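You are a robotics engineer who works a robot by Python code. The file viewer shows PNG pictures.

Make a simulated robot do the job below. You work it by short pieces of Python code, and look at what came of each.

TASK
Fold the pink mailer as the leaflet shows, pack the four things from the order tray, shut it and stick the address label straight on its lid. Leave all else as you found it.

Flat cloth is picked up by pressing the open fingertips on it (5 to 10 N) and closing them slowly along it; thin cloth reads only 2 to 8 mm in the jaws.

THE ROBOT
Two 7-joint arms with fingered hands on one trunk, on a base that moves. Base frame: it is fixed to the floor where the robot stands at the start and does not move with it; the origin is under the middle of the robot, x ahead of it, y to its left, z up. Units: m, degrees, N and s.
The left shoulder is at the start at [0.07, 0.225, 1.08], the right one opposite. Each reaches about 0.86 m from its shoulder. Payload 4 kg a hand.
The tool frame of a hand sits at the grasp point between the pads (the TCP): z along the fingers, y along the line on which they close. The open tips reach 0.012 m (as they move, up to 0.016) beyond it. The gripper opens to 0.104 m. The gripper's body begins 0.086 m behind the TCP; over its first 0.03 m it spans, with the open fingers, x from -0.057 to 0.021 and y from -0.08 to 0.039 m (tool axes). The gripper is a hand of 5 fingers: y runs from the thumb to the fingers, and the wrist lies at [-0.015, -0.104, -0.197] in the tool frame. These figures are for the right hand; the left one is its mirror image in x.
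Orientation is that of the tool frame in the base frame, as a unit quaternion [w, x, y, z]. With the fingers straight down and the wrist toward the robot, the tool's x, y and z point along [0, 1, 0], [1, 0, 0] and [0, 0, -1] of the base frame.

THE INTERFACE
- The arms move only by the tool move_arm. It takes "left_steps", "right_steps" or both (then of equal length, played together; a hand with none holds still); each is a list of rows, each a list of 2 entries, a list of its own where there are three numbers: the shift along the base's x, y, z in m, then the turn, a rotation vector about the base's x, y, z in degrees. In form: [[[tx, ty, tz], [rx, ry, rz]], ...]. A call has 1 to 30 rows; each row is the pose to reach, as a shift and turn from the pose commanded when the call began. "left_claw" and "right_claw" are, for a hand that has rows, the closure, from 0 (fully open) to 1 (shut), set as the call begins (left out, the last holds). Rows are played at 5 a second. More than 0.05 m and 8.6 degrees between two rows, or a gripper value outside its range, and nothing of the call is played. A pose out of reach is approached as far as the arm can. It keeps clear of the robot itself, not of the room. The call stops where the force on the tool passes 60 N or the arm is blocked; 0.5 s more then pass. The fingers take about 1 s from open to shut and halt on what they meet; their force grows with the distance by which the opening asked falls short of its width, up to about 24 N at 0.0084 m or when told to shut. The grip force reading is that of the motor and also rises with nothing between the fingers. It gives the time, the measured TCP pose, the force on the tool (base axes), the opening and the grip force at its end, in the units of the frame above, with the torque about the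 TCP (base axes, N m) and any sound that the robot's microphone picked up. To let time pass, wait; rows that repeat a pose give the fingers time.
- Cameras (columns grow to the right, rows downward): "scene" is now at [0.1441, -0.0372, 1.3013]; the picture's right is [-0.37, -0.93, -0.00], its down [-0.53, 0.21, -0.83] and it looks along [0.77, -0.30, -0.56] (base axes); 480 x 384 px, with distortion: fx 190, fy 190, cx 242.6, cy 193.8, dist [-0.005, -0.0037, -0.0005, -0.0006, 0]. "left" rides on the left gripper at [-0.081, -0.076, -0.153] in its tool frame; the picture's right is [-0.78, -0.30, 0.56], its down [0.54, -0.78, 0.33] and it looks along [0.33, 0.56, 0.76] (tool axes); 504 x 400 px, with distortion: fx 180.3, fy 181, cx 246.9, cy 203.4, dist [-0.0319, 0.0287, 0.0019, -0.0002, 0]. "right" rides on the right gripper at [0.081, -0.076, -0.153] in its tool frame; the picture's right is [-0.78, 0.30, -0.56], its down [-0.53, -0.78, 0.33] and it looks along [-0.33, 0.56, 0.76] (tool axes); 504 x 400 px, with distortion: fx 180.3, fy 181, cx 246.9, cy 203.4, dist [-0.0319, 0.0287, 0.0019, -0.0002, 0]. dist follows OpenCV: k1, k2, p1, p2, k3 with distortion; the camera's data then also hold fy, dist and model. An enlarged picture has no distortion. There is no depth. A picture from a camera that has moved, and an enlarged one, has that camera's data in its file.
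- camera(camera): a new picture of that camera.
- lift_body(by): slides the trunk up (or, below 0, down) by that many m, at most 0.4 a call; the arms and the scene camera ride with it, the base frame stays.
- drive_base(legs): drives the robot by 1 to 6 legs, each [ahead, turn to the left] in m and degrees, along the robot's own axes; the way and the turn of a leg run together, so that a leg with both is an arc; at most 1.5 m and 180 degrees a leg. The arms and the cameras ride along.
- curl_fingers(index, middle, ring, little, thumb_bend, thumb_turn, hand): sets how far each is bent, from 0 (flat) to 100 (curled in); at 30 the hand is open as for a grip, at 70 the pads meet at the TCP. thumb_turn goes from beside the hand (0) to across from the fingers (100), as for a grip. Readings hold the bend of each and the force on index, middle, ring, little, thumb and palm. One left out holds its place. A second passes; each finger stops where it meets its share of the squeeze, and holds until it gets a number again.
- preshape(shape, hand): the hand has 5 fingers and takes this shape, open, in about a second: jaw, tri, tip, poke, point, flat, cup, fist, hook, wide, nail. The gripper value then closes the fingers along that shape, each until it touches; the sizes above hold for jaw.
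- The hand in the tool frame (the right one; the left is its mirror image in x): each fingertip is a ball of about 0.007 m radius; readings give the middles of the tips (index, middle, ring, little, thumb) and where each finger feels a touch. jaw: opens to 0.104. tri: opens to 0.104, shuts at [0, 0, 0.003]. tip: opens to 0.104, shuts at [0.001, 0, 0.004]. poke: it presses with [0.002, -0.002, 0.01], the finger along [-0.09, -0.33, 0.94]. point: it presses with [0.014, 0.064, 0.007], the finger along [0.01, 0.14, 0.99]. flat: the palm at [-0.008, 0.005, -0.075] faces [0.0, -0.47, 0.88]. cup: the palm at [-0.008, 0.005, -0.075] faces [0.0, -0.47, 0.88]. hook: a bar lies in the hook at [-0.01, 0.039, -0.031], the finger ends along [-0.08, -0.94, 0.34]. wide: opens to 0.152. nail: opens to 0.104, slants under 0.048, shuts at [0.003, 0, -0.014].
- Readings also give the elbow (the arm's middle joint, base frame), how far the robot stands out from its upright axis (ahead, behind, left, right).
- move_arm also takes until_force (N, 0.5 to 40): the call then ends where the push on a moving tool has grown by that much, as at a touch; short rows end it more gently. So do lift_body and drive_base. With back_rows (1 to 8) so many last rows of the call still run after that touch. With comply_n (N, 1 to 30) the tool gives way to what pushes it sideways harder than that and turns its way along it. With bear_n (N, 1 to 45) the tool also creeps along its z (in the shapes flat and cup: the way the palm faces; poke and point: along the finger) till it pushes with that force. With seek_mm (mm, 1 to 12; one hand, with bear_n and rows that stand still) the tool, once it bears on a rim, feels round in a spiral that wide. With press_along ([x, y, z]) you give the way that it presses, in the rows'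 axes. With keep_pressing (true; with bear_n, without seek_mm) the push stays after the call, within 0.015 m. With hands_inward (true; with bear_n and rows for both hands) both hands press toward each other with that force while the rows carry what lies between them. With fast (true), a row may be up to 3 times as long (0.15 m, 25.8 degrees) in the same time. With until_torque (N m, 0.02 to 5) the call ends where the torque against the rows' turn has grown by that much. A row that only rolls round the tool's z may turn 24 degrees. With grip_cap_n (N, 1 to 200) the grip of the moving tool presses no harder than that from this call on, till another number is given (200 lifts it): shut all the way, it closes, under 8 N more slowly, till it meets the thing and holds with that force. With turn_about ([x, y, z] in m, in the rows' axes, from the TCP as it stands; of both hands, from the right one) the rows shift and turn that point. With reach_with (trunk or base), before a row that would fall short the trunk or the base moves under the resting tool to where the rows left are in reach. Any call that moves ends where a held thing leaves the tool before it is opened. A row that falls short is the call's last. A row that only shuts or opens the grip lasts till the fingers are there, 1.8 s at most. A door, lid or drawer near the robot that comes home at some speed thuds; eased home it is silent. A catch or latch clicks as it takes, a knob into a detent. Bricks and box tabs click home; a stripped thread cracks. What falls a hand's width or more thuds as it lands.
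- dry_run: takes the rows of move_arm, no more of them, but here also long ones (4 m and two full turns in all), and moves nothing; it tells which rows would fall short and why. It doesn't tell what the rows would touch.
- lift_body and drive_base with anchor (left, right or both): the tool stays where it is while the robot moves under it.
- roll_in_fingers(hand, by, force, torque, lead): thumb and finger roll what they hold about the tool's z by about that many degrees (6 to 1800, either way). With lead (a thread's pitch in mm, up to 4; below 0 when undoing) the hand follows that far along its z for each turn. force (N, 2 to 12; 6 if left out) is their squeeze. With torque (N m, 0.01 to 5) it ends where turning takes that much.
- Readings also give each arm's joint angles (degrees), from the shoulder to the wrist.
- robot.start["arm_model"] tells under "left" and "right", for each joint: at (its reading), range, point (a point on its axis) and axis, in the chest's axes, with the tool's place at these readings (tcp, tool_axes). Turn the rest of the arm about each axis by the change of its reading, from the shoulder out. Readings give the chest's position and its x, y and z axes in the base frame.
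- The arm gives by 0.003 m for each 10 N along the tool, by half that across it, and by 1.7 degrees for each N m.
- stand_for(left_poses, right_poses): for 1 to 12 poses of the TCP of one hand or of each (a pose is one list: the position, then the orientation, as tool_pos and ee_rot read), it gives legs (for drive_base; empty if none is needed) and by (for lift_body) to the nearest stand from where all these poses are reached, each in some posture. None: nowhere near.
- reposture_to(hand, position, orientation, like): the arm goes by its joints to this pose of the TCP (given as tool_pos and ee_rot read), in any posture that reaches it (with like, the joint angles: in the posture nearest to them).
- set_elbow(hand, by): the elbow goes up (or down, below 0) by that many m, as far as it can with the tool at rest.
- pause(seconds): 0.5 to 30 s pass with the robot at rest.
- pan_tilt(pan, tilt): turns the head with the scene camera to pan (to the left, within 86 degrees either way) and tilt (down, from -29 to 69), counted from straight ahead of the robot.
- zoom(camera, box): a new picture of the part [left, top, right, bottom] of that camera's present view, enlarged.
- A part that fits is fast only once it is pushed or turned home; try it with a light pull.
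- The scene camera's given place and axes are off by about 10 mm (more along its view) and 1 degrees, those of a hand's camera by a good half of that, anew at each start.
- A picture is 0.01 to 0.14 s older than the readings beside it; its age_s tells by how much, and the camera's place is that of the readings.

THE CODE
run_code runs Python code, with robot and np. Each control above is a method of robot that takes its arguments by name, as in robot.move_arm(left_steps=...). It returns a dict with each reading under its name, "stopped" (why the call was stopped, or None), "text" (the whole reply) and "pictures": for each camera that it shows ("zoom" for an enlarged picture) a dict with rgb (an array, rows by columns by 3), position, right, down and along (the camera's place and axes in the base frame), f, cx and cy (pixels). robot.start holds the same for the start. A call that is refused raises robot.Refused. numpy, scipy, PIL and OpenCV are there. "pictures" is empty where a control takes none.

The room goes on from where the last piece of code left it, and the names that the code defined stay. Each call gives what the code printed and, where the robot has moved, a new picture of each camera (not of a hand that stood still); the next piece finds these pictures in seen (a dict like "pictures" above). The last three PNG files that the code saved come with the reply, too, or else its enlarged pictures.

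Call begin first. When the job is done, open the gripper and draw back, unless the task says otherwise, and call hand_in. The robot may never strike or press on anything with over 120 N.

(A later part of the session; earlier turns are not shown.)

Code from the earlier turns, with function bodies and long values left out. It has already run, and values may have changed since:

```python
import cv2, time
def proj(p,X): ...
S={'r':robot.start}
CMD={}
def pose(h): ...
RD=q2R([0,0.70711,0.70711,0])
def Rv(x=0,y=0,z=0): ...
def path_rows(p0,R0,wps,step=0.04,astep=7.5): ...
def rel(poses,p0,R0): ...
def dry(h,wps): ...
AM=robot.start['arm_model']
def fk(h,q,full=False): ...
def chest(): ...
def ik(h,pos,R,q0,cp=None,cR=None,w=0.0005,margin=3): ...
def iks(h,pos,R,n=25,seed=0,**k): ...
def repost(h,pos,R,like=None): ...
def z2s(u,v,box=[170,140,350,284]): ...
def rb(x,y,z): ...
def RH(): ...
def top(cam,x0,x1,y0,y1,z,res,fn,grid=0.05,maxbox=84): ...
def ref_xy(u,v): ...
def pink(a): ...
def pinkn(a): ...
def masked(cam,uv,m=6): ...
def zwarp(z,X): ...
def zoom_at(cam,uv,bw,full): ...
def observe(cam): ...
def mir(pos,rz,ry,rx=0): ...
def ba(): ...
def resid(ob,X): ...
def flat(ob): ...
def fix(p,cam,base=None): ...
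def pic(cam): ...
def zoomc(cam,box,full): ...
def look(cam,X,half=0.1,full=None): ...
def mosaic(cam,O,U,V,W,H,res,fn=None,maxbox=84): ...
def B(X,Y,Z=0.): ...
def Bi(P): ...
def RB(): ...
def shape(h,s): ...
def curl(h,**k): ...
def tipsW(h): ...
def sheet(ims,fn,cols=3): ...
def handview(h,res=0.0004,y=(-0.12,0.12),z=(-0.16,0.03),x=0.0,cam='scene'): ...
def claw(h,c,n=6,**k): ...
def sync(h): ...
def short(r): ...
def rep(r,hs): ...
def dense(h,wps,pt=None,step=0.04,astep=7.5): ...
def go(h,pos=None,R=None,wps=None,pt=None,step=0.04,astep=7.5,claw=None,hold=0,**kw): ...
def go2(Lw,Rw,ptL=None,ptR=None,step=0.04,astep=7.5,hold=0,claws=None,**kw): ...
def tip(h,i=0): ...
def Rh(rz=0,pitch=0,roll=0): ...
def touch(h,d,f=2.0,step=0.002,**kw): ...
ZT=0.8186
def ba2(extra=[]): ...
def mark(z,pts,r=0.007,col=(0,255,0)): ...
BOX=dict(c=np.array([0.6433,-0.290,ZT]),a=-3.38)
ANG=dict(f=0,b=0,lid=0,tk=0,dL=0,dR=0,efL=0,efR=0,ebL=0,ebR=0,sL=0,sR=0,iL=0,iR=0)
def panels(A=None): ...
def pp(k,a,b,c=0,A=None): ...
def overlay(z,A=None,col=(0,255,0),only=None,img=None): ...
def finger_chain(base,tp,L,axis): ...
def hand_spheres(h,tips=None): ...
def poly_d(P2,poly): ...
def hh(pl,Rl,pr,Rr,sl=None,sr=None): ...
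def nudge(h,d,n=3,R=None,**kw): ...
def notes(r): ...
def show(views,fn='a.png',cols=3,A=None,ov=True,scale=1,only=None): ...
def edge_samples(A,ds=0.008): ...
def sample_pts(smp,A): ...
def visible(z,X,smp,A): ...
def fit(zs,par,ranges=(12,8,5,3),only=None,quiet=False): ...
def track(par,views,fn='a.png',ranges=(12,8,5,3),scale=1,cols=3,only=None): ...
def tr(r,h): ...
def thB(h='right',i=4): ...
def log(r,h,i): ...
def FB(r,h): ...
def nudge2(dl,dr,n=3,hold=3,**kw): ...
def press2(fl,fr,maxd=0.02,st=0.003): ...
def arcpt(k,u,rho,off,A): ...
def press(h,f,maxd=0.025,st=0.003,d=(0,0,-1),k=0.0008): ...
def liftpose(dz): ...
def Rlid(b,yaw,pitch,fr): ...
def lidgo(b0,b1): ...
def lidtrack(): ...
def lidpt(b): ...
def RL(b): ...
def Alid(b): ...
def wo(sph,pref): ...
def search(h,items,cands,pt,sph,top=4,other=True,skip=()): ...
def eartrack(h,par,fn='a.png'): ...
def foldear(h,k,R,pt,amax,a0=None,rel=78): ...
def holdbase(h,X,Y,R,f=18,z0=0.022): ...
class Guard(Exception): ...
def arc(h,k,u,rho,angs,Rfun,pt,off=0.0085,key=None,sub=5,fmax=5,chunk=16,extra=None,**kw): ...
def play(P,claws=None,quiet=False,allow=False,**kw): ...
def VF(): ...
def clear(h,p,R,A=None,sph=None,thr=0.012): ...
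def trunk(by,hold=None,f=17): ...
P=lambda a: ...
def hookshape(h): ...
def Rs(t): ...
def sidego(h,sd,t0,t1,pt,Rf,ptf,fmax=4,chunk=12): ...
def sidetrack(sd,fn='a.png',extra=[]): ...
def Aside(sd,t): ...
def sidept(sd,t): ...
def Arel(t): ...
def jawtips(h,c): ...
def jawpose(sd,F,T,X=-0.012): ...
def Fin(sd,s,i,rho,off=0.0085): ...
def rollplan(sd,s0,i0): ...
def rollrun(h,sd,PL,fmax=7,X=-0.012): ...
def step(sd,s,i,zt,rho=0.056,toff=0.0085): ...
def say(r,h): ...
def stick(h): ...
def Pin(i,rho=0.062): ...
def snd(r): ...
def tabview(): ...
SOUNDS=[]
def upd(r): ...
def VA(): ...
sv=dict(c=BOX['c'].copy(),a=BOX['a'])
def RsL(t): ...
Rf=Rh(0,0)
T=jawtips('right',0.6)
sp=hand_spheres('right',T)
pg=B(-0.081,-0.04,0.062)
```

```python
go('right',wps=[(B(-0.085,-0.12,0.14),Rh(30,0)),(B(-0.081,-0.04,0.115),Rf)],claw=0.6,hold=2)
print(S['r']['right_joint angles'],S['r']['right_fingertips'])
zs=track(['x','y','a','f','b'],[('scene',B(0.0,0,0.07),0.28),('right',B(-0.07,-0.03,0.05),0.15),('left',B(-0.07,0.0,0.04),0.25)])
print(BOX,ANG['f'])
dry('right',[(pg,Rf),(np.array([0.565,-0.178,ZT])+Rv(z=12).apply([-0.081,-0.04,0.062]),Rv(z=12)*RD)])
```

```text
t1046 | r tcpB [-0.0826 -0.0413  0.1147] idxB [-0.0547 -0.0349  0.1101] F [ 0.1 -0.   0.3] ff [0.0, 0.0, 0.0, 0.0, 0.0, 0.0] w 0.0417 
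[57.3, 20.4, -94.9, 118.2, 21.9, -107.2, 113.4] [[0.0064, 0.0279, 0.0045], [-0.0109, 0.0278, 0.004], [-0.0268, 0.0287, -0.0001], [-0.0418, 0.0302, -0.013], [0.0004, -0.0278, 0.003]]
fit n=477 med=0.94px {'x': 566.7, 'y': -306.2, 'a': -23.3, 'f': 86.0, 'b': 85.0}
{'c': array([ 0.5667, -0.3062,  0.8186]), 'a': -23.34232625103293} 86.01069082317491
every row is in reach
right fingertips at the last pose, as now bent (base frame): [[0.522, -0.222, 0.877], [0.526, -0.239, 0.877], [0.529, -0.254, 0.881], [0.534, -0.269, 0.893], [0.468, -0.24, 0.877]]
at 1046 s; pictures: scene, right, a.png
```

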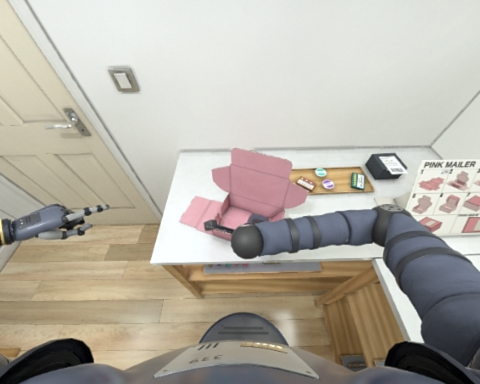

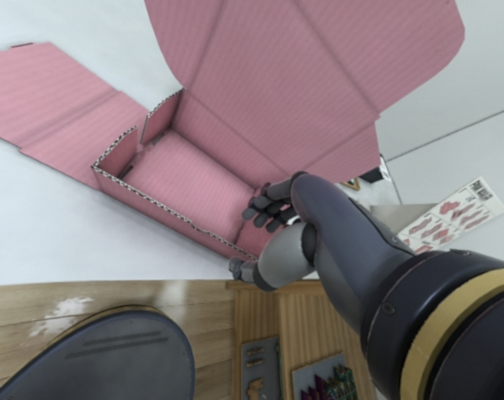

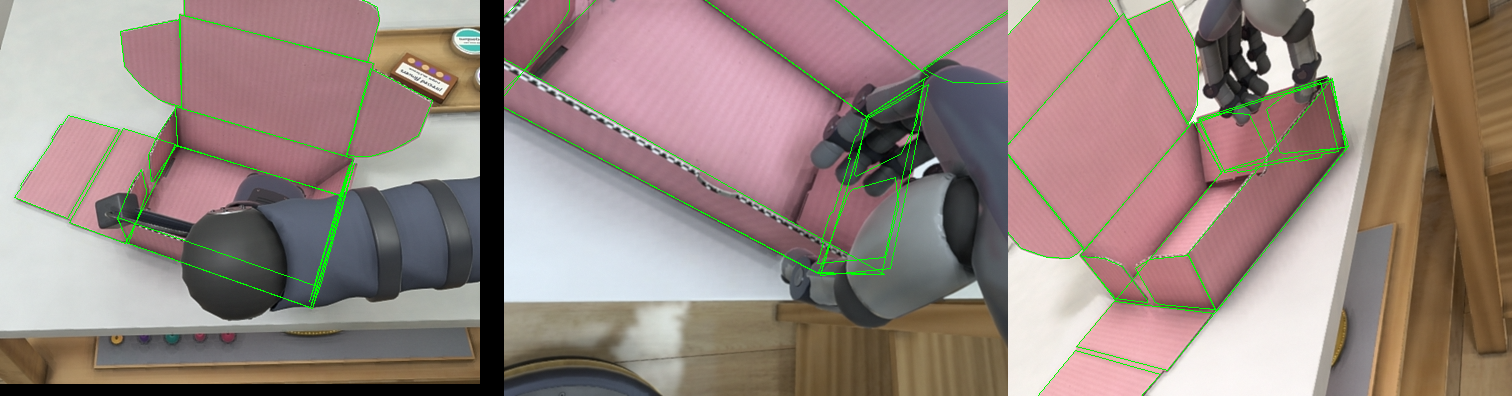

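```python
z1=look('right',B(0.0,-0.10,0.005),0.07); z2=look('left',B(0.0,-0.10,0.02),0.09)
sheet([cv2.resize(z1['rgb'],None,fx=1.7,fy=1.7,interpolation=cv2.INTER_CUBIC),cv2.resize(z2['rgb'],None,fx=1.7,fy=1.7,interpolation=cv2.INTER_CUBIC)],'a.png',2)
print(SOUNDS)
```

```text
[]
at 1046 s; pictures: a.png
```

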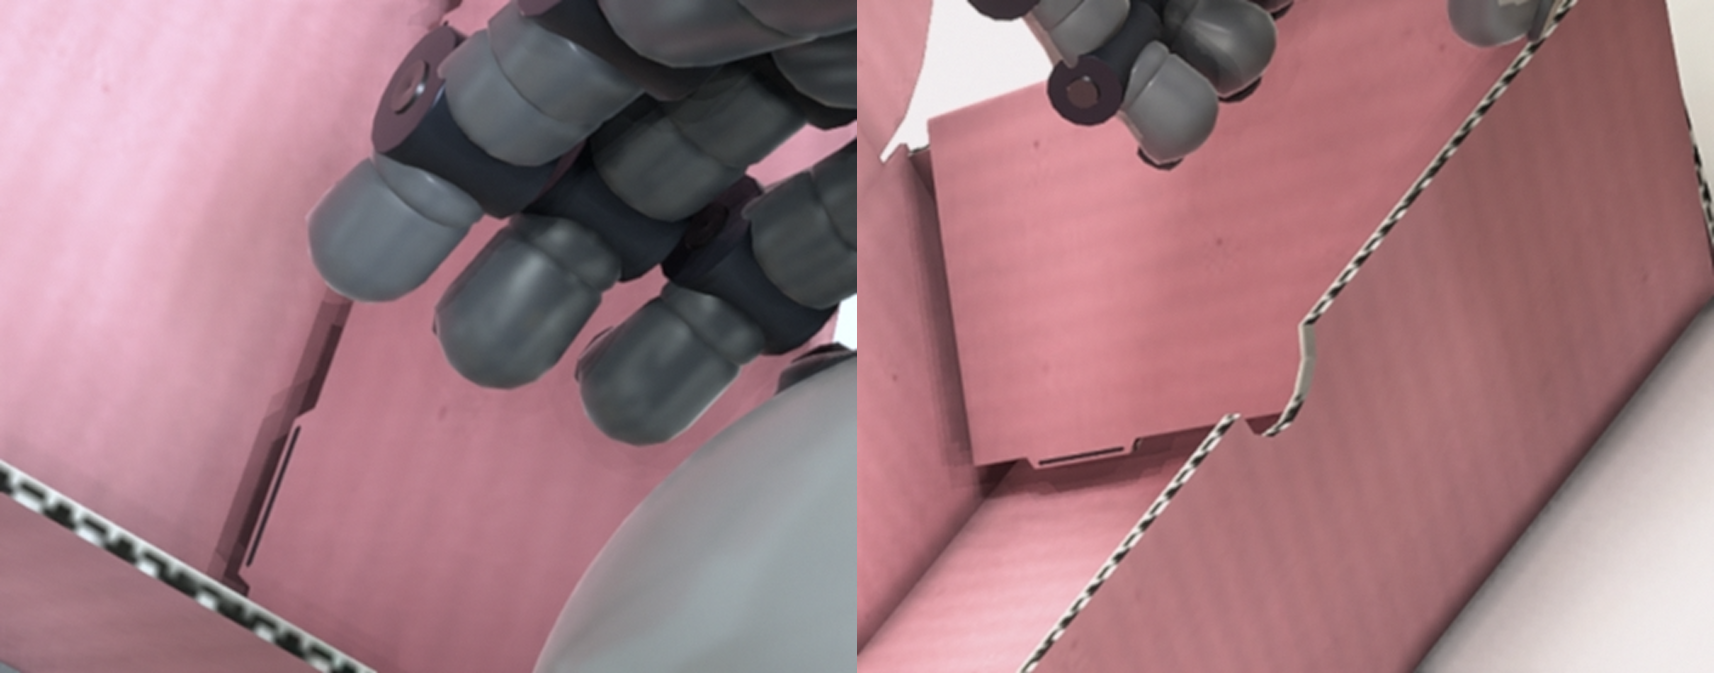

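```python
ims=[]
for cam,X in(('right',B(0.04,0.1125,0.001)),('right',B(-0.04,0.1125,0.001)),('scene',B(0.04,0.1125,0.001)),('right',B(-0.04,-0.09,0.005))):
    z=look(cam,X,0.02); ims.append(cv2.resize(z['rgb'],(756,600),interpolation=cv2.INTER_CUBIC))
sheet(ims,'a.png',2)
```

```text
at 1046 s; pictures: a.png
```

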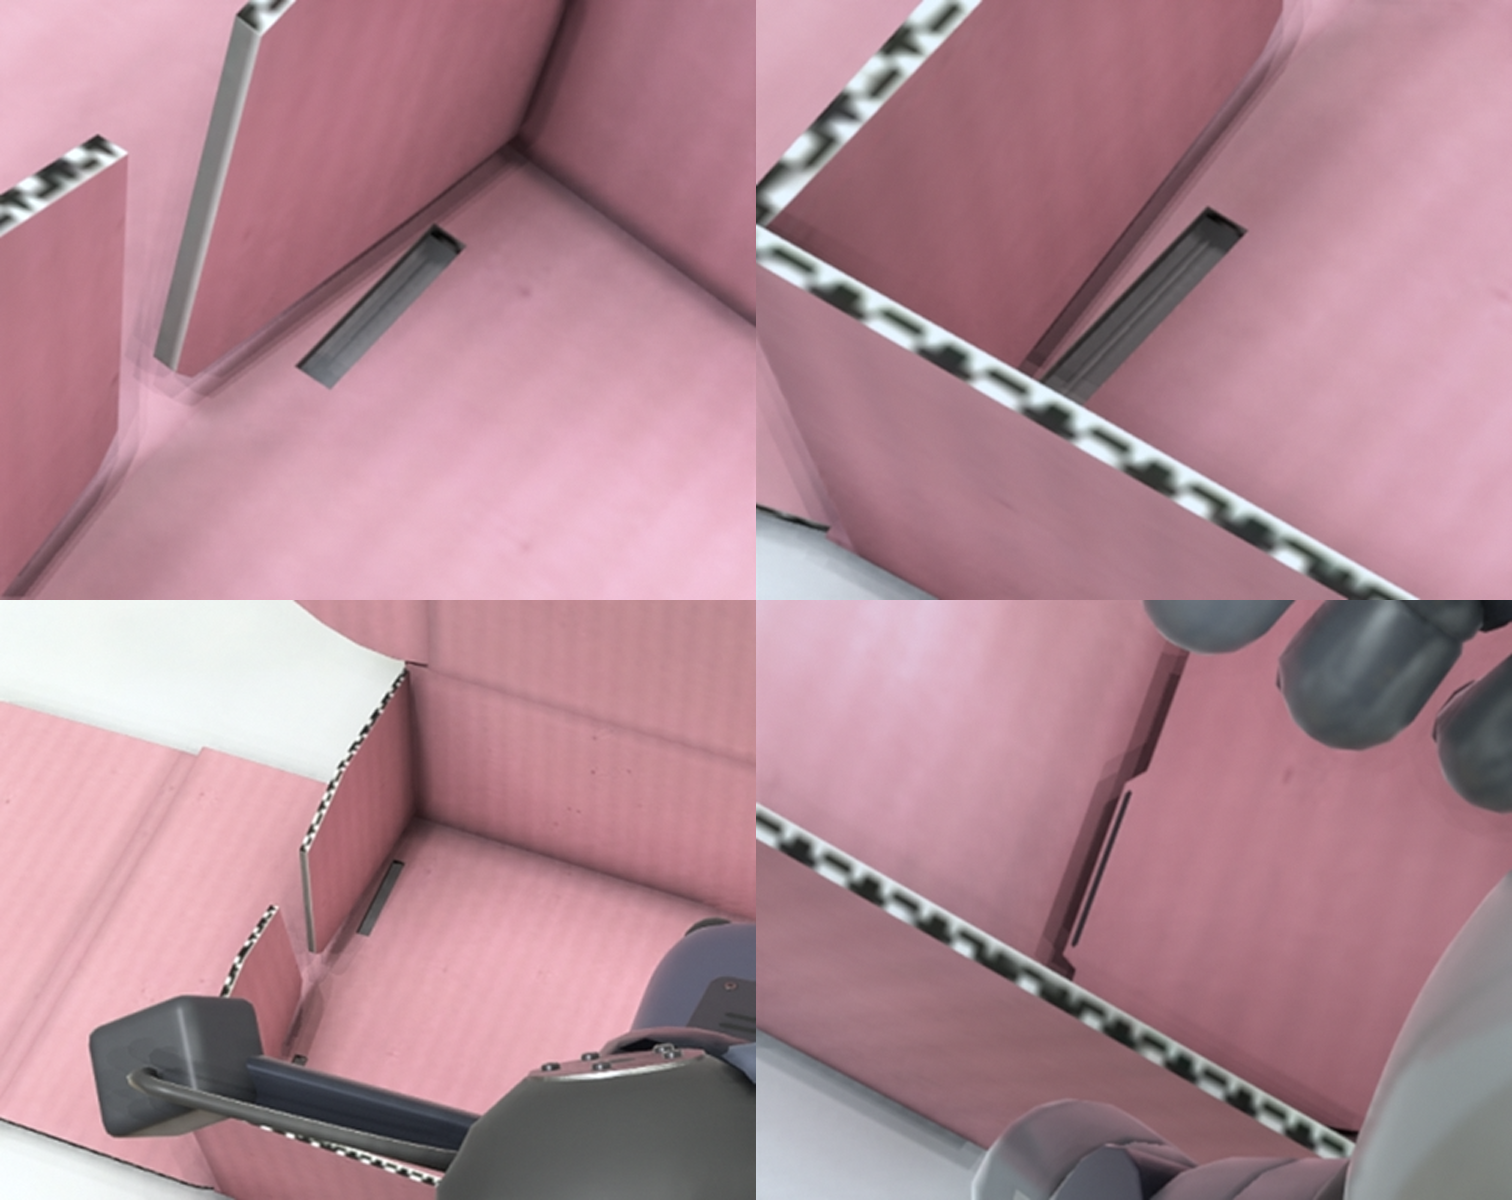

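```python
ANG['iR']=162; ANG['sR']=88
go('right',wps=[(B(-0.07,-0.06,0.15),Rh(20,0)),(B(-0.03,-0.11,0.15),Rh(85,0))],claw=0.4,hold=2)
print(S['r']['right_joint angles'])
go('left',wps=[(np.array([0.50,0.0,1.03]),Rh(-60,10)),(B(-0.04,0.06,0.125),Rh(-75,10))],hold=2)
print(S['r']['left_joint angles'])
sidetrack('R')
print(BOX,ANG)
```

```text
t1049 | r tcpB [-0.0295 -0.1088  0.1489] idxB [-0.0323 -0.07    0.1458] F [-0.4 -0.1 -0.2] ff [0.0, 0.1, 0.0, 0.0, 0.0, 0.0] w 0.0611 
[90.7, 51.4, -119.4, 118.8, 68.3, -27.7, 10.7]
t1053 | l tcpB [-0.0401  0.0606  0.127 ] idxB [-0.0282 -0.0292  0.1675] F [ 0.  -0.1 -0.3] ff [0.0, 0.0, 0.0, 0.0, 0.0, 0.0] w 0.0509 
[70.1, 38.9, -94.9, 91.3, 116.6, -42.7, -63.8]
fit n=379 med=0.52px {'x': 565.6, 'y': -311.3, 'a': -23.2, 'f': 86.7, 'b': 82.2, 'sR': 91.4, 'iR': 151.6}
tips in inner panel: idx [-0.0335 -0.0376 -0.0712] thumb [-0.0347 -0.0719 -0.0022]
{'c': array([ 0.5656, -0.3113,  0.8186]), 'a': -23.16551266467074} {'f': 86.7274834304006, 'b': 82.15439869746247, 'lid': -1.4770627698432797, 'tk': 0, 'dL': 15.23281085770775, 'dR': -2.0503150807451007, 'efL': 84.76279406360159, 'efR': 88.3418677479633, 'ebL': 85.25920041568556, 'ebR': 89.06955878420798, 'sL': 0.8415085373659238, 'sR': 91.3755413164568, 'iL': 0, 'iR': 151.64750289493438}
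at 1053 s; pictures: scene, right, left, a.png
```

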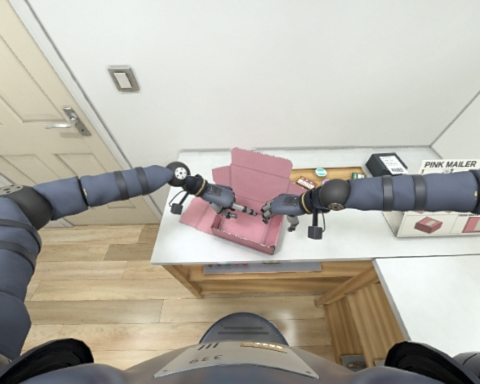

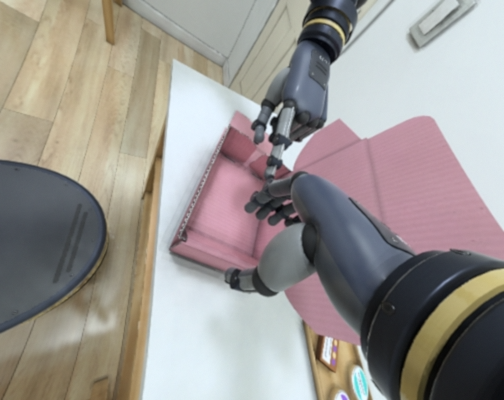

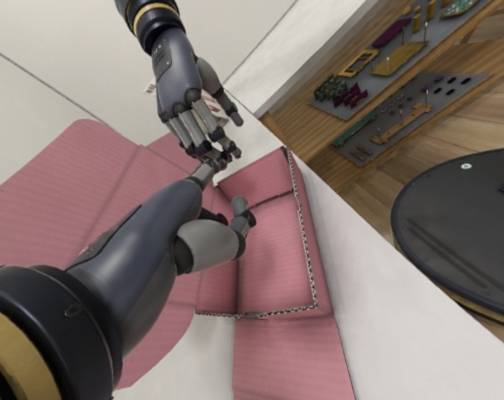

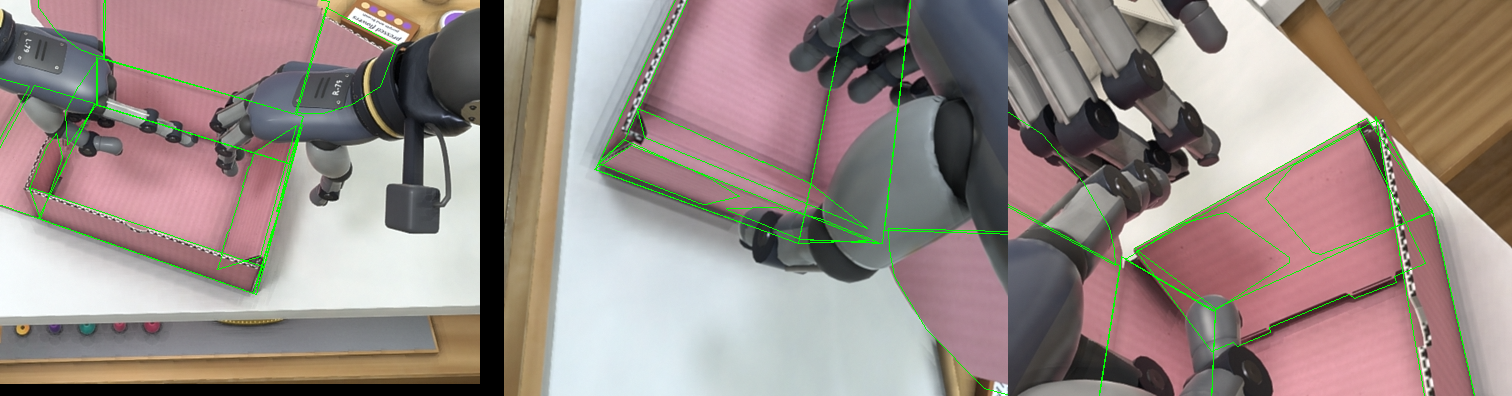

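```python
ims=[]
for cam,X in(('right',B(-0.075,-0.115,0.078)),('left',B(-0.075,-0.115,0.078)),('scene',B(-0.075,-0.115,0.075)),('left',B(-0.04,-0.08,0.005))):
    z=look(cam,X,0.01); ims.append(cv2.resize(z['rgb'],(756,600),interpolation=cv2.INTER_CUBIC)); print(Bi(z['position']).round(3))
sheet(ims,'a.png',2)
```

```text
[-0.121 -0.174  0.306]
[-0.147  0.138  0.264]
[-0.348 -0.103  0.69 ]
[-0.147  0.138  0.264]
at 1053 s; pictures: a.png
```

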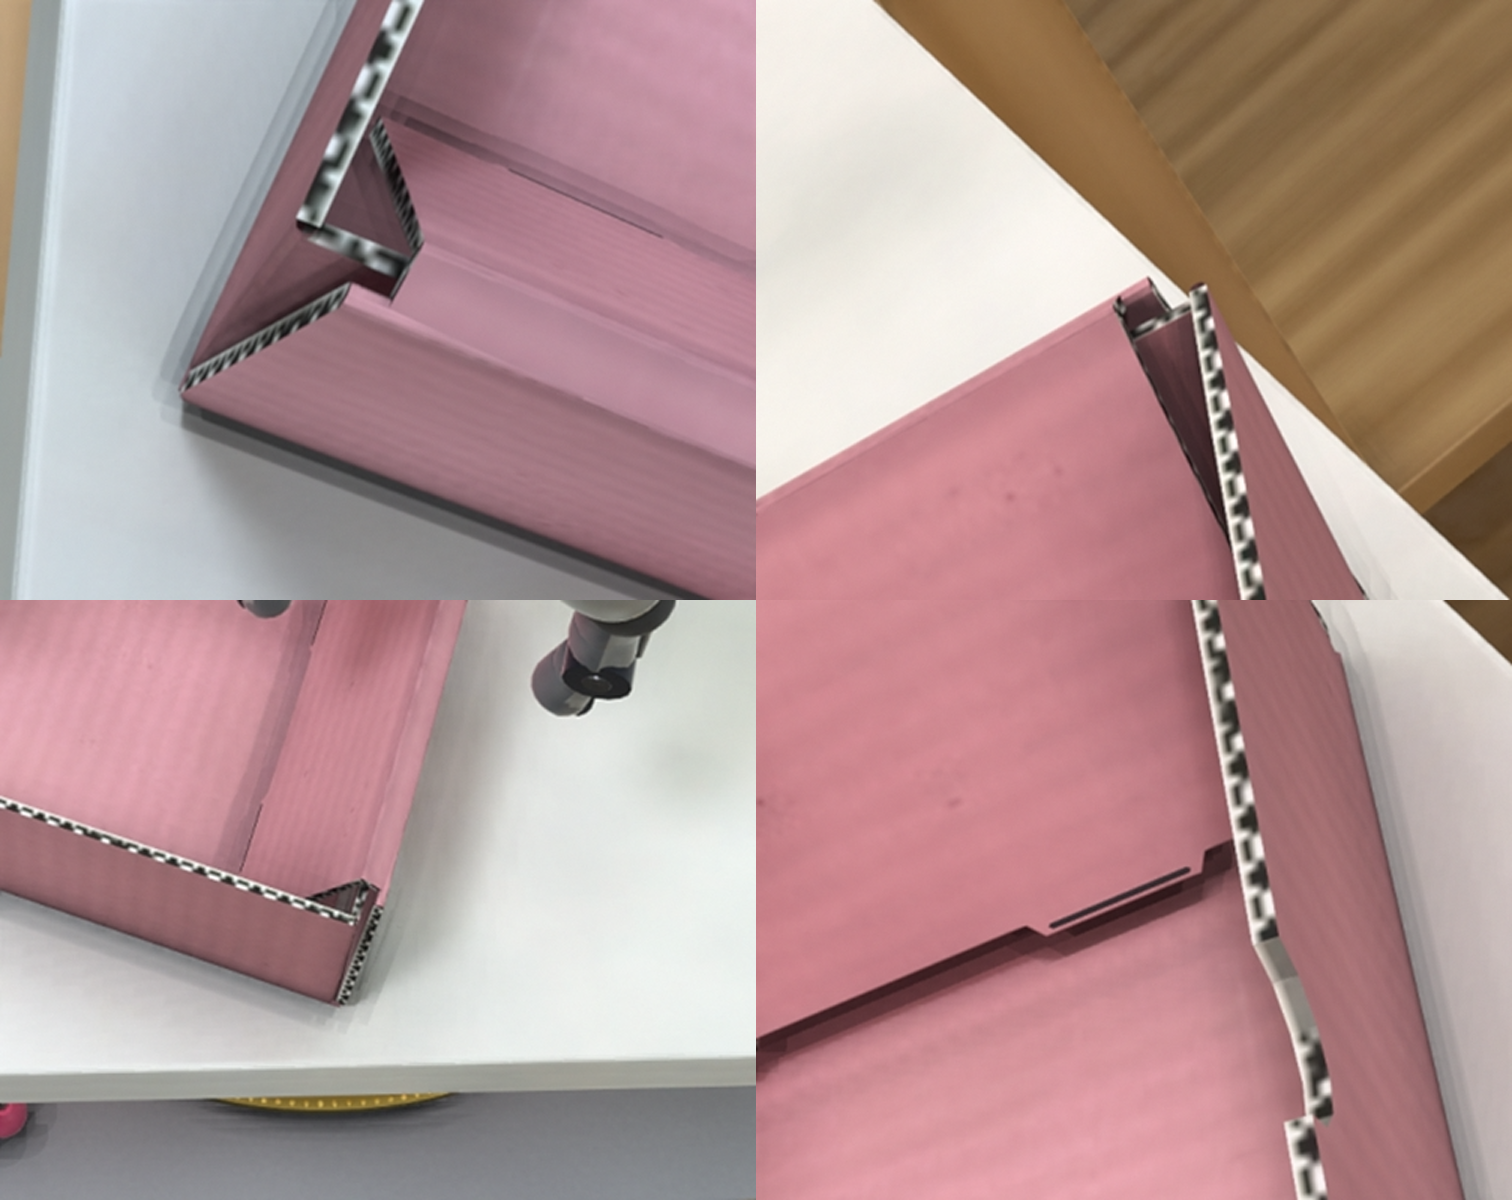

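```python
ANG.update(sR=90,iR=152,b=85,f=86.5)
BOX['c'][1]=-0.3095
nudge('left',[0.02,0.01,0.0],quiet=True)
s,i,F,T=step('R',89,142,0.036,toff=0.013)
p,R,c=jawpose('R',F,T); print(Bi(p),c,F,T)
sp=hand_spheres('right',jawtips('right',c)); print(clear('right',p,R,sph=sp,thr=0.02), hh(*pose('left'),p,R,None,sp))
go('right',p+[0,0,0.085],R,claw=c,hold=3)
go('right',p,R,step=0.012,hold=3)
sidetrack('R')
print(BOX,ANG)
```

```text
[-0.012  -0.1028  0.0428] 0.5660151724185075 [0.0727 0.0426] [0.1321 0.036 ]
{'efR': (6, 'th2-'), 'ebR': (17, 'th2-'), 'sR': (5, 'th2-'), 'iR': (10, 'mid2-')} (60, 'idx2', 'mid0')
t1055 | r tcpB [-0.0115 -0.1038  0.1272] idxB [-0.0176 -0.0734  0.1263] F [ 0.2  0.3 -0.1] ff [0.0, 0.1, 0.0, 0.0, 0.0, 0.1] w 0.0444 
t1058 | r tcpB [-0.0118 -0.1033  0.0433] idxB [-0.0179 -0.0729  0.0423] F [ 0.  -0.2  0. ] ff [0.1, 0.0, 0.0, 0.1, 0.1, 0.0] w 0.0453 
fit n=400 med=0.54px {'x': 566.7, 'y': -308.4, 'a': -23.2, 'f': 86.8, 'b': 85.2, 'sR': 89.3, 'iR': 155.8}
tips in inner panel: idx [-0.0185  0.0509 -0.02  ] thumb [-0.013   0.0303  0.0369]
{'c': array([ 0.5667, -0.3084,  0.8186]), 'a': -23.17942427019148} {'f': 86.76979337214907, 'b': 85.21380212450423, 'lid': -1.4770627698432797, 'tk': 0, 'dL': 15.23281085770775, 'dR': -2.0503150807451007, 'efL': 84.76279406360159, 'efR': 88.3418677479633, 'ebL': 85.25920041568556, 'ebR': 89.06955878420798, 'sL': 0.8415085373659238, 'sR': 89.27062453317453, 'iL': 0, 'iR': 155.76628105212566}
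at 1058 s; pictures: scene, right, left, a.png
```

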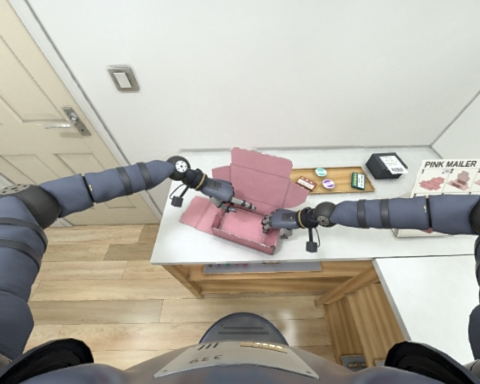

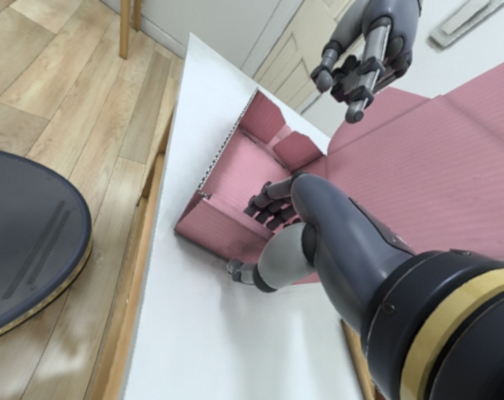

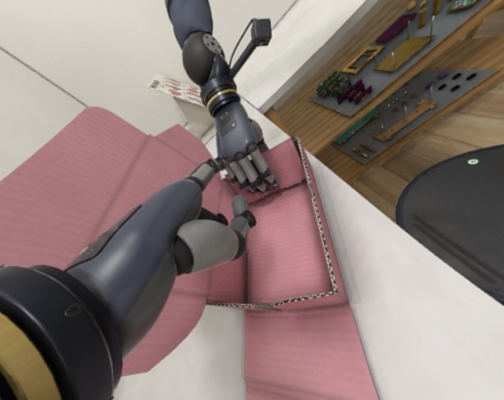

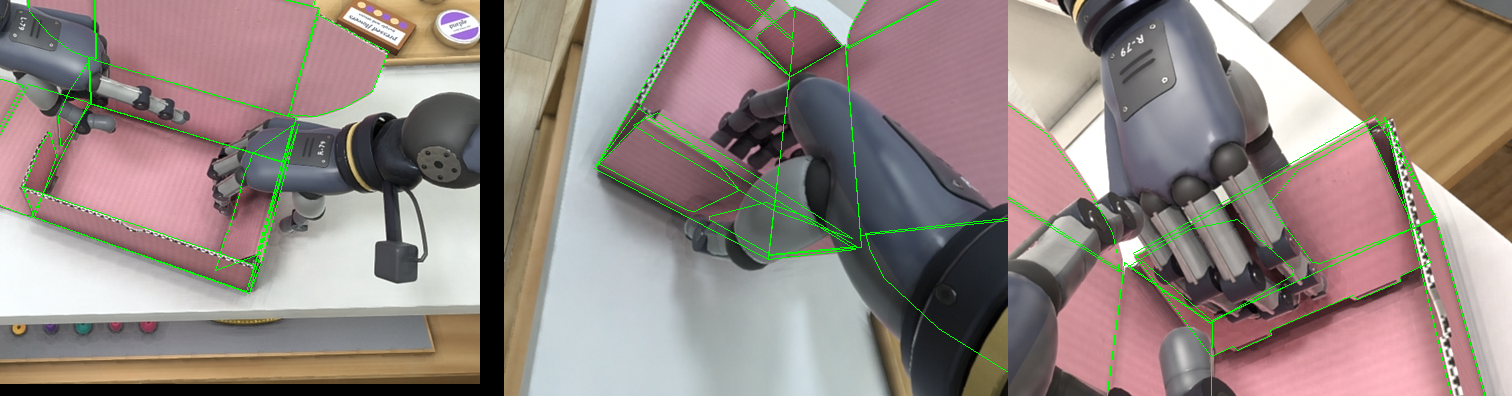

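```python
def tv(X=-0.04,sd=-1,cam='left',fx=1.15):
    z=look(cam,B(X,sd*0.112,0.003),0.018); return cv2.resize(z['rgb'],None,fx=fx,fy=fx,interpolation=cv2.INTER_CUBIC)
ims=[]
for i,zt in((158,0.028),(166,0.025),(172,0.024),(176,0.023),(180,0.023)):
    rollrun('right','R',[step('R',89,i,zt)],fmax=12)
    if i>160: ims.append(tv())
for cap in(8,20):
    claw('right',1.0,n=6,grip_cap_n=cap); ims.append(tv())
sheet(ims,'a.png',3); print(SOUNDS)
```

```text
s89 i158 c0.73 ff [0.1, 0.0, 0.4, 0.0, 0.1] F [-0.3  0.1 -0.1] mid [-0.0878  0.0315] th [-0.1191  0.0304] oth [-0.1 -0.  -0.1] []
s89 i166 c0.80 ff [0.0, 0.4, 0.0, 0.0, 0.0] F [0.1 0.1 0.1] mid [-0.094   0.0255] th [-0.1299  0.0251] oth [ 0.2 -0.3  0. ] []
s89 i172 c0.86 ff [2.0, 0.9, 0.4, 0.5, 3.8] F [ 0.2 -0.2  0.1] mid [-0.0995  0.0249] th [-0.1211  0.0255] oth [ 0.1 -0.1  0.1] []
s89 i176 c0.90 ff [1.0, 1.1, 0.3, 0.5, 1.9] F [0.1 0.6 1.4] mid [-0.1014  0.024 ] th [-0.123   0.0255] oth [-0.1  0.2  0.1] []
s89 i180 c0.93 ff [2.8, 1.5, 0.0, 0.3, 4.7] F [0.3 0.2 1.3] mid [-0.1048  0.0231] th [-0.1247  0.0248] oth [-0.   0.2  0. ] []
right claw 1.0 w 0.0094 [68.0, 67.0, 67.0, 69.0, 67.0, 100.0] [0.0047, 0.011, 0.0023] [0.0006, -0.0087, 0.0023] [3.8, 2.1, 0.1, 0.3, 6.5, 0.0] [-0.8, -0.3, 0.6]
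   >> right_touch: [[0.0057, 0.0065, 0.0031], [-0.0111, 0.007, 0.0029], -, -, [0.0001, -0.003, 0.0017]]
right claw 1.0 w 0.0072 [67.0, 67.0, 68.0, 70.0, 68.0, 100.0] [0.0058, 0.0112, 0.0043] [0.001, -0.0078, 0.002] [10.3, 5.6, 0.8, 1.3, 17.8, 0.1] [-1.0, 0.4, 0.8]
   >> right_touch: [[0.0053, 0.0068, 0.0038], [-0.011, 0.005, 0.0046], [-0.0267, 0.0046, 0.0004], [-0.0436, 0.0053, -0.0117], [0.0002, -0.0026, 0.003]]
[]
at 1067 s; pictures: scene, right, a.png
```

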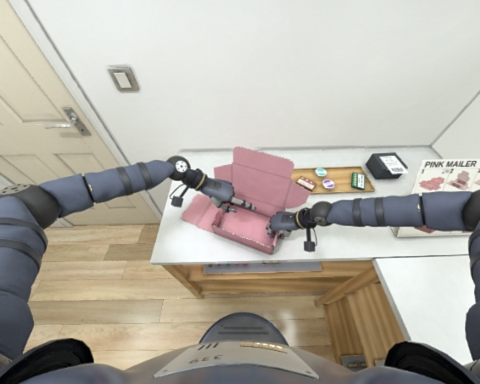

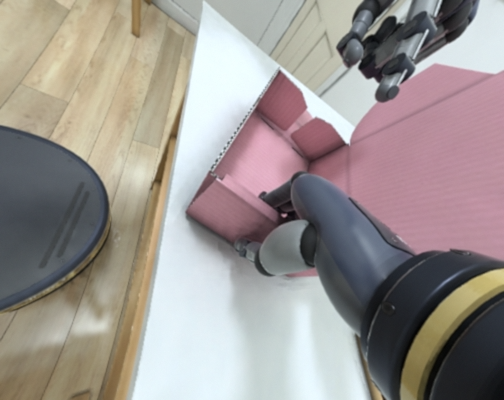

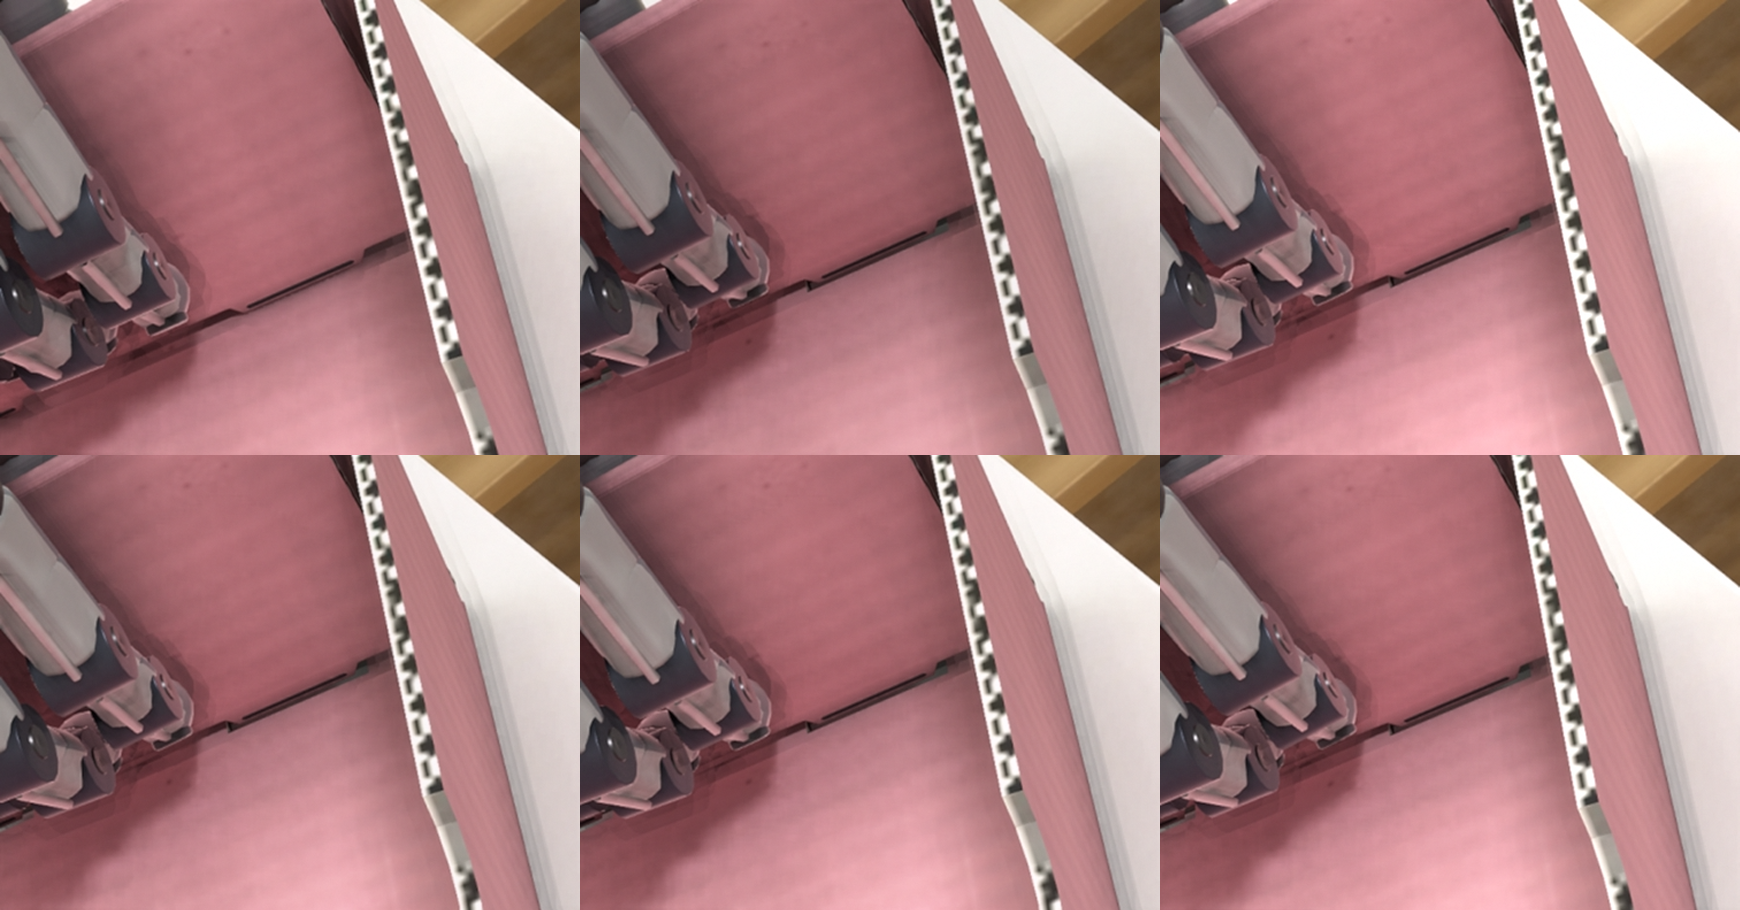

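```python
def crop(z,X,w=130,h=100,k=5):
    u,v=proj(z,X)[0]; im=z['rgb']; u=int(np.clip(u,w//2,im.shape[1]-w//2)); v=int(np.clip(v,h//2,im.shape[0]-h//2))
    return cv2.resize(im[v-h//2:v+h//2,u-w//2:u+w//2],None,fx=k,fy=k,interpolation=cv2.INTER_CUBIC)
X=B(-0.04,-0.112,0.003); z=look('left',X,0.01)
X2=B(-0.075,-0.115,0.078); z2=look('right',X2,0.01); z3=look('left',X2,0.01)
sheet([crop(z,X,200,140,4),crop(z2,X2,200,140,4),crop(z3,X2,200,140,4),crop(look('scene',X2,0.01),X2,200,140,4)],'a.png',2)
print(Bi(z['position']),Bi(z2['position']),z['f'])
```

```text
[-0.1272  0.1456  0.2645] [-0.0927 -0.1945  0.182 ] 1486.7
at 1067 s; pictures: a.png
```

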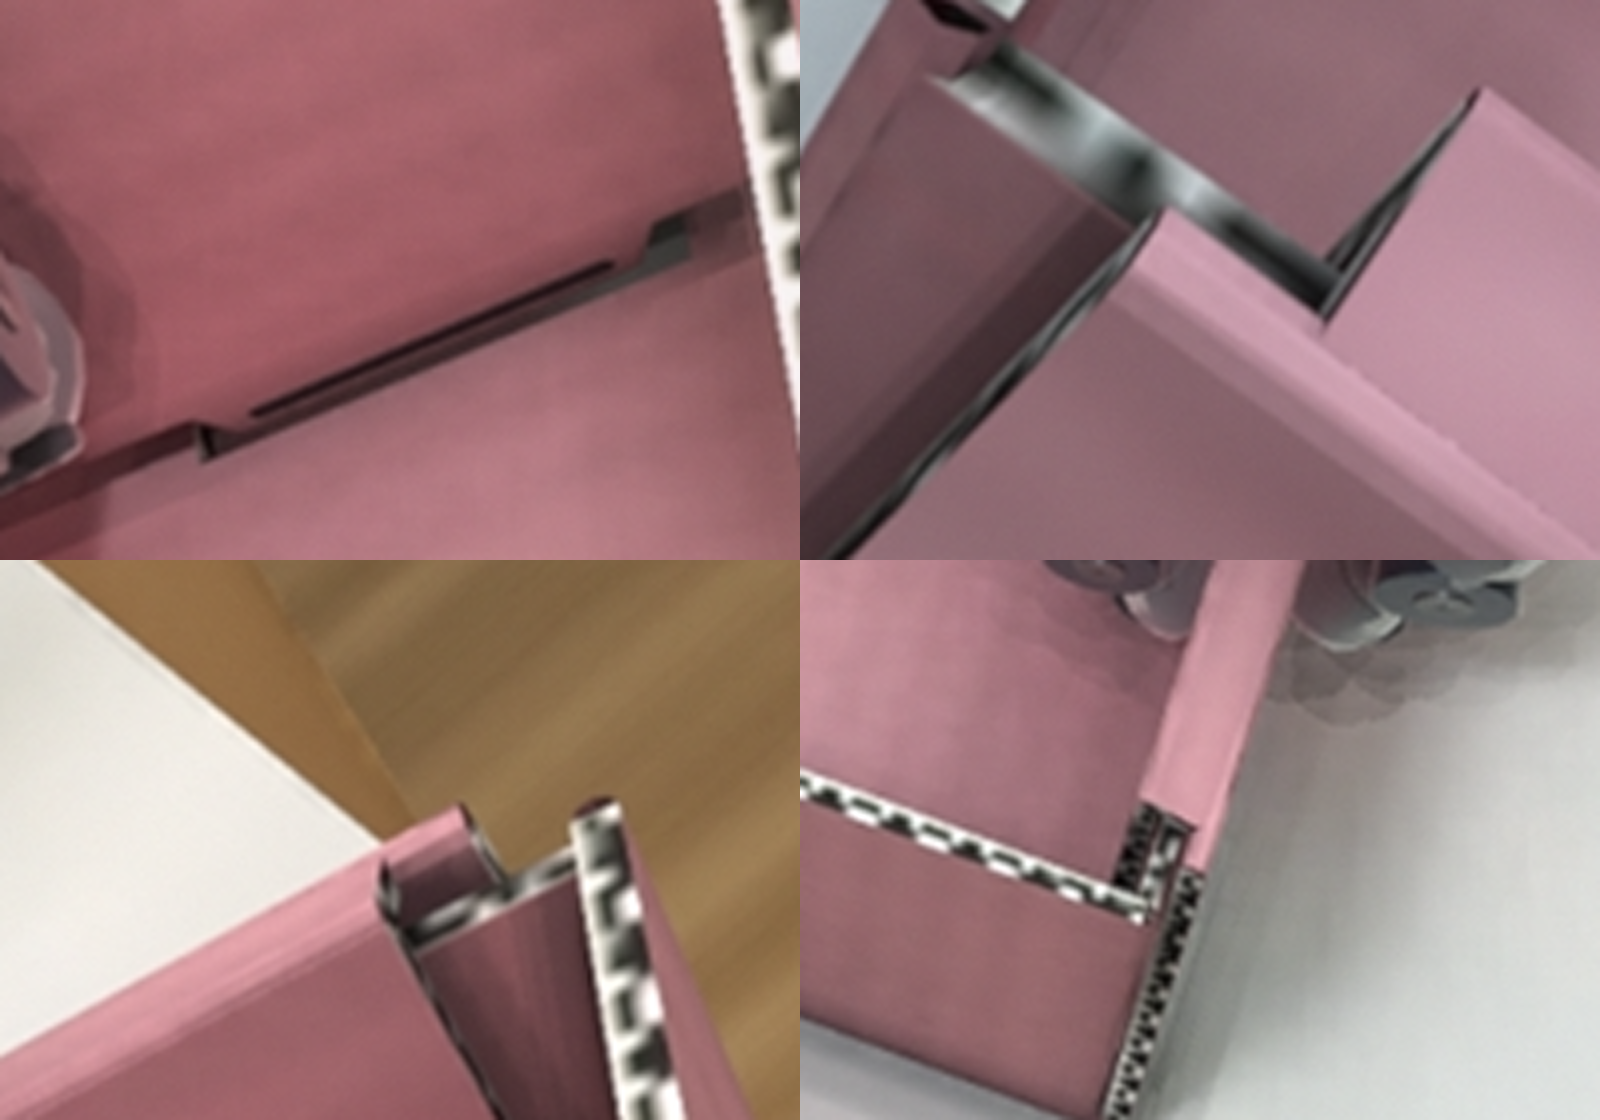

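```python
def tz(X=-0.04,sd=-1,cam='left'):
    P=B(X,sd*0.112,0.003); return crop(look(cam,P,0.01),P,150,100,4)
ims=[tz()]
for k in range(5):
    r=nudge('right',[0,0,-0.002],n=2,hold=3,quiet=True); print(FB(r,'right').round(1),r['right_finger forces'],Bi(tipsW('right'))[[0,4]].round(4).tolist(),r['right_width'])
    ims.append(tz())
    if FB(r,'right')[2]>24: break
sheet(ims,'a.png',3); print(SOUNDS)
```

```text
[-0.4  0.3  3.7] [10.8, 5.6, 1.2, 1.0, 18.2, 0.1] [[-0.0167, -0.1046, 0.0226], [-0.0117, -0.1237, 0.0242]] 0.0073
[-0.8 -0.8  8.6] [10.8, 5.6, 1.2, 0.8, 19.4, 0.0] [[-0.0173, -0.1043, 0.0216], [-0.0122, -0.1234, 0.0232]] 0.0073
[-1.6 -2.2 11.6] [10.7, 6.4, 0.9, 0.9, 21.0, 0.1] [[-0.0175, -0.104, 0.0212], [-0.0124, -0.1231, 0.0228]] 0.0074
[-1.7 -2.6 13.9] [10.8, 6.3, 0.9, 1.0, 21.6, 0.0] [[-0.017, -0.104, 0.0216], [-0.0126, -0.1229, 0.0223]] 0.0073
[-0.9 -3.7 18.2] [10.4, 5.6, 1.4, 1.5, 22.4, 0.1] [[-0.0183, -0.1047, 0.0221], [-0.0128, -0.1231, 0.0236]] 0.0073
[]
at 1072 s; pictures: scene, a.png
```

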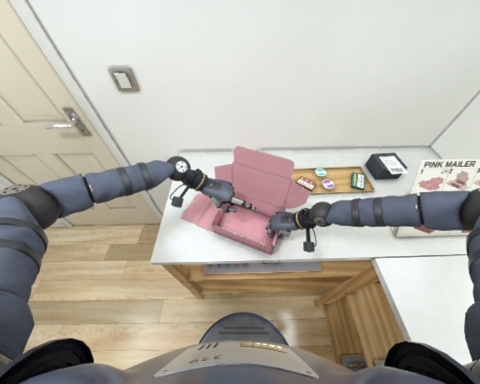

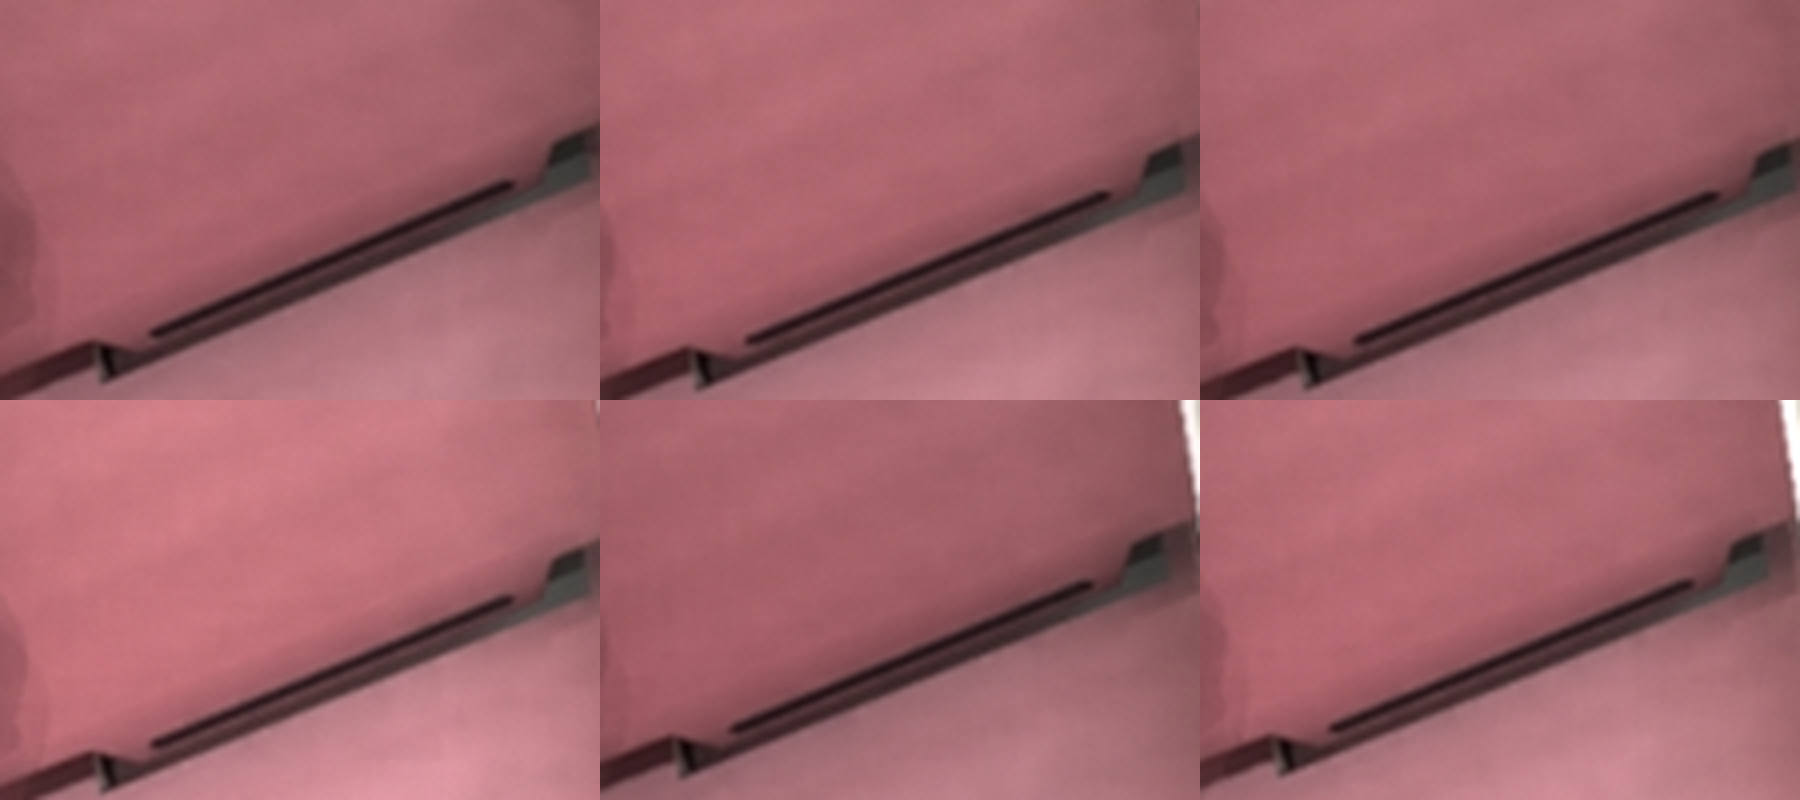

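```python
r=nudge('right',[0,0,0.008],n=2,hold=3)
claw('right',1.0,n=5,grip_cap_n=5)
nudge('left',[-0.02,0.03,0.02],quiet=True)
shape('left','poke')
PK=np.array(S['r']['left_fingertips'][0]); print(PK)
sph=hand_spheres('left'); keep=[i for i,n in enumerate(sph[2]) if n!='idx2']
sp=(sph[0][keep],sph[1][keep],[sph[2][i] for i in keep])
res=search('left',[({},B(-0.058,-0.1135,0.0805+0.007))],[(y,p,ro) for y in(-90,-75,-60,-45,-30) for p in(20,30,40,50) for ro in(-20,0,20)],PK,sp,top=12,skip=('sR','iR','efR'))
```

```text
t1074 | r tcpB [-0.0118 -0.1149  0.0261] idxB [-0.0185 -0.1049  0.0221] F [0.3 0.1 3.4] ff [10.4, 5.5, 1.7, 1.5, 18.2, 0.0] w 0.0066 
   >> right_touch: [[0.0071, 0.0053, 0.0029], [-0.0106, 0.005, 0.0037], [-0.027, 0.0043, 0.0002], [-0.0419, 0.0049, -0.0123], [0.0013, -0.0043, 0.0023]]
right claw 1.0 w 0.0096 [68.0, 68.0, 68.0, 70.0, 67.0, 100.0] [0.0062, 0.0106, 0.003] [0.0014, -0.0092, 0.0018] [2.6, 2.0, 0.9, 0.2, 5.0, 0.0] [0.4, 0.9, 3.7]
   >> right_touch: [[0.0069, 0.0058, 0.0024], [-0.0097, 0.0045, 0.0029], [-0.0265, 0.0036, 0.0003], -, [-0.0008, -0.0036, 0.0017]]
left poke [70.0, 91.0, 92.0, 93.0, 100.0, 94.0] [[-0.0013, 0.004, 0.0031], [0.0088, -0.0049, -0.0445], [0.0255, -0.0076, -0.0503], [0.0382, -0.0087, -0.0582], [-0.0106, -0.0001, -0.0391]] 0.0
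[-0.0013  0.004   0.0031]
(10, (-30, 50, 20), (0, 'f', 'th1-'))
(6, (-45, 50, 20), (0, 'f', 'th1-'))
(4, (-30, 50, 0), (0, 'hand', 'mid0palm'))
(3, (-30, 40, 20), (0, 'hand', 'mid0palm'))
(2, (-45, 40, 20), (0, 'hand', 'rng0palm'))
(1, (-60, 50, 20), (0, 'f', 'th1-'))
(-1, (-60, 40, 20), (0, 'hand', 'rng0palm'))
(-3, (-45, 30, 20), (0, 'hand', 'rng0palm'))
(-3, (-45, 50, 0), (0, 'hand', 'rng0palm'))
(-3, (-30, 30, 20), (0, 'hand', 'mid0palm'))
(-3, (-30, 40, 0), (0, 'hand', 'mid0palm'))
(-3, (-30, 50, -20), (0, 'hand', 'mid0palm'))
at 1078 s; pictures: scene, left
```

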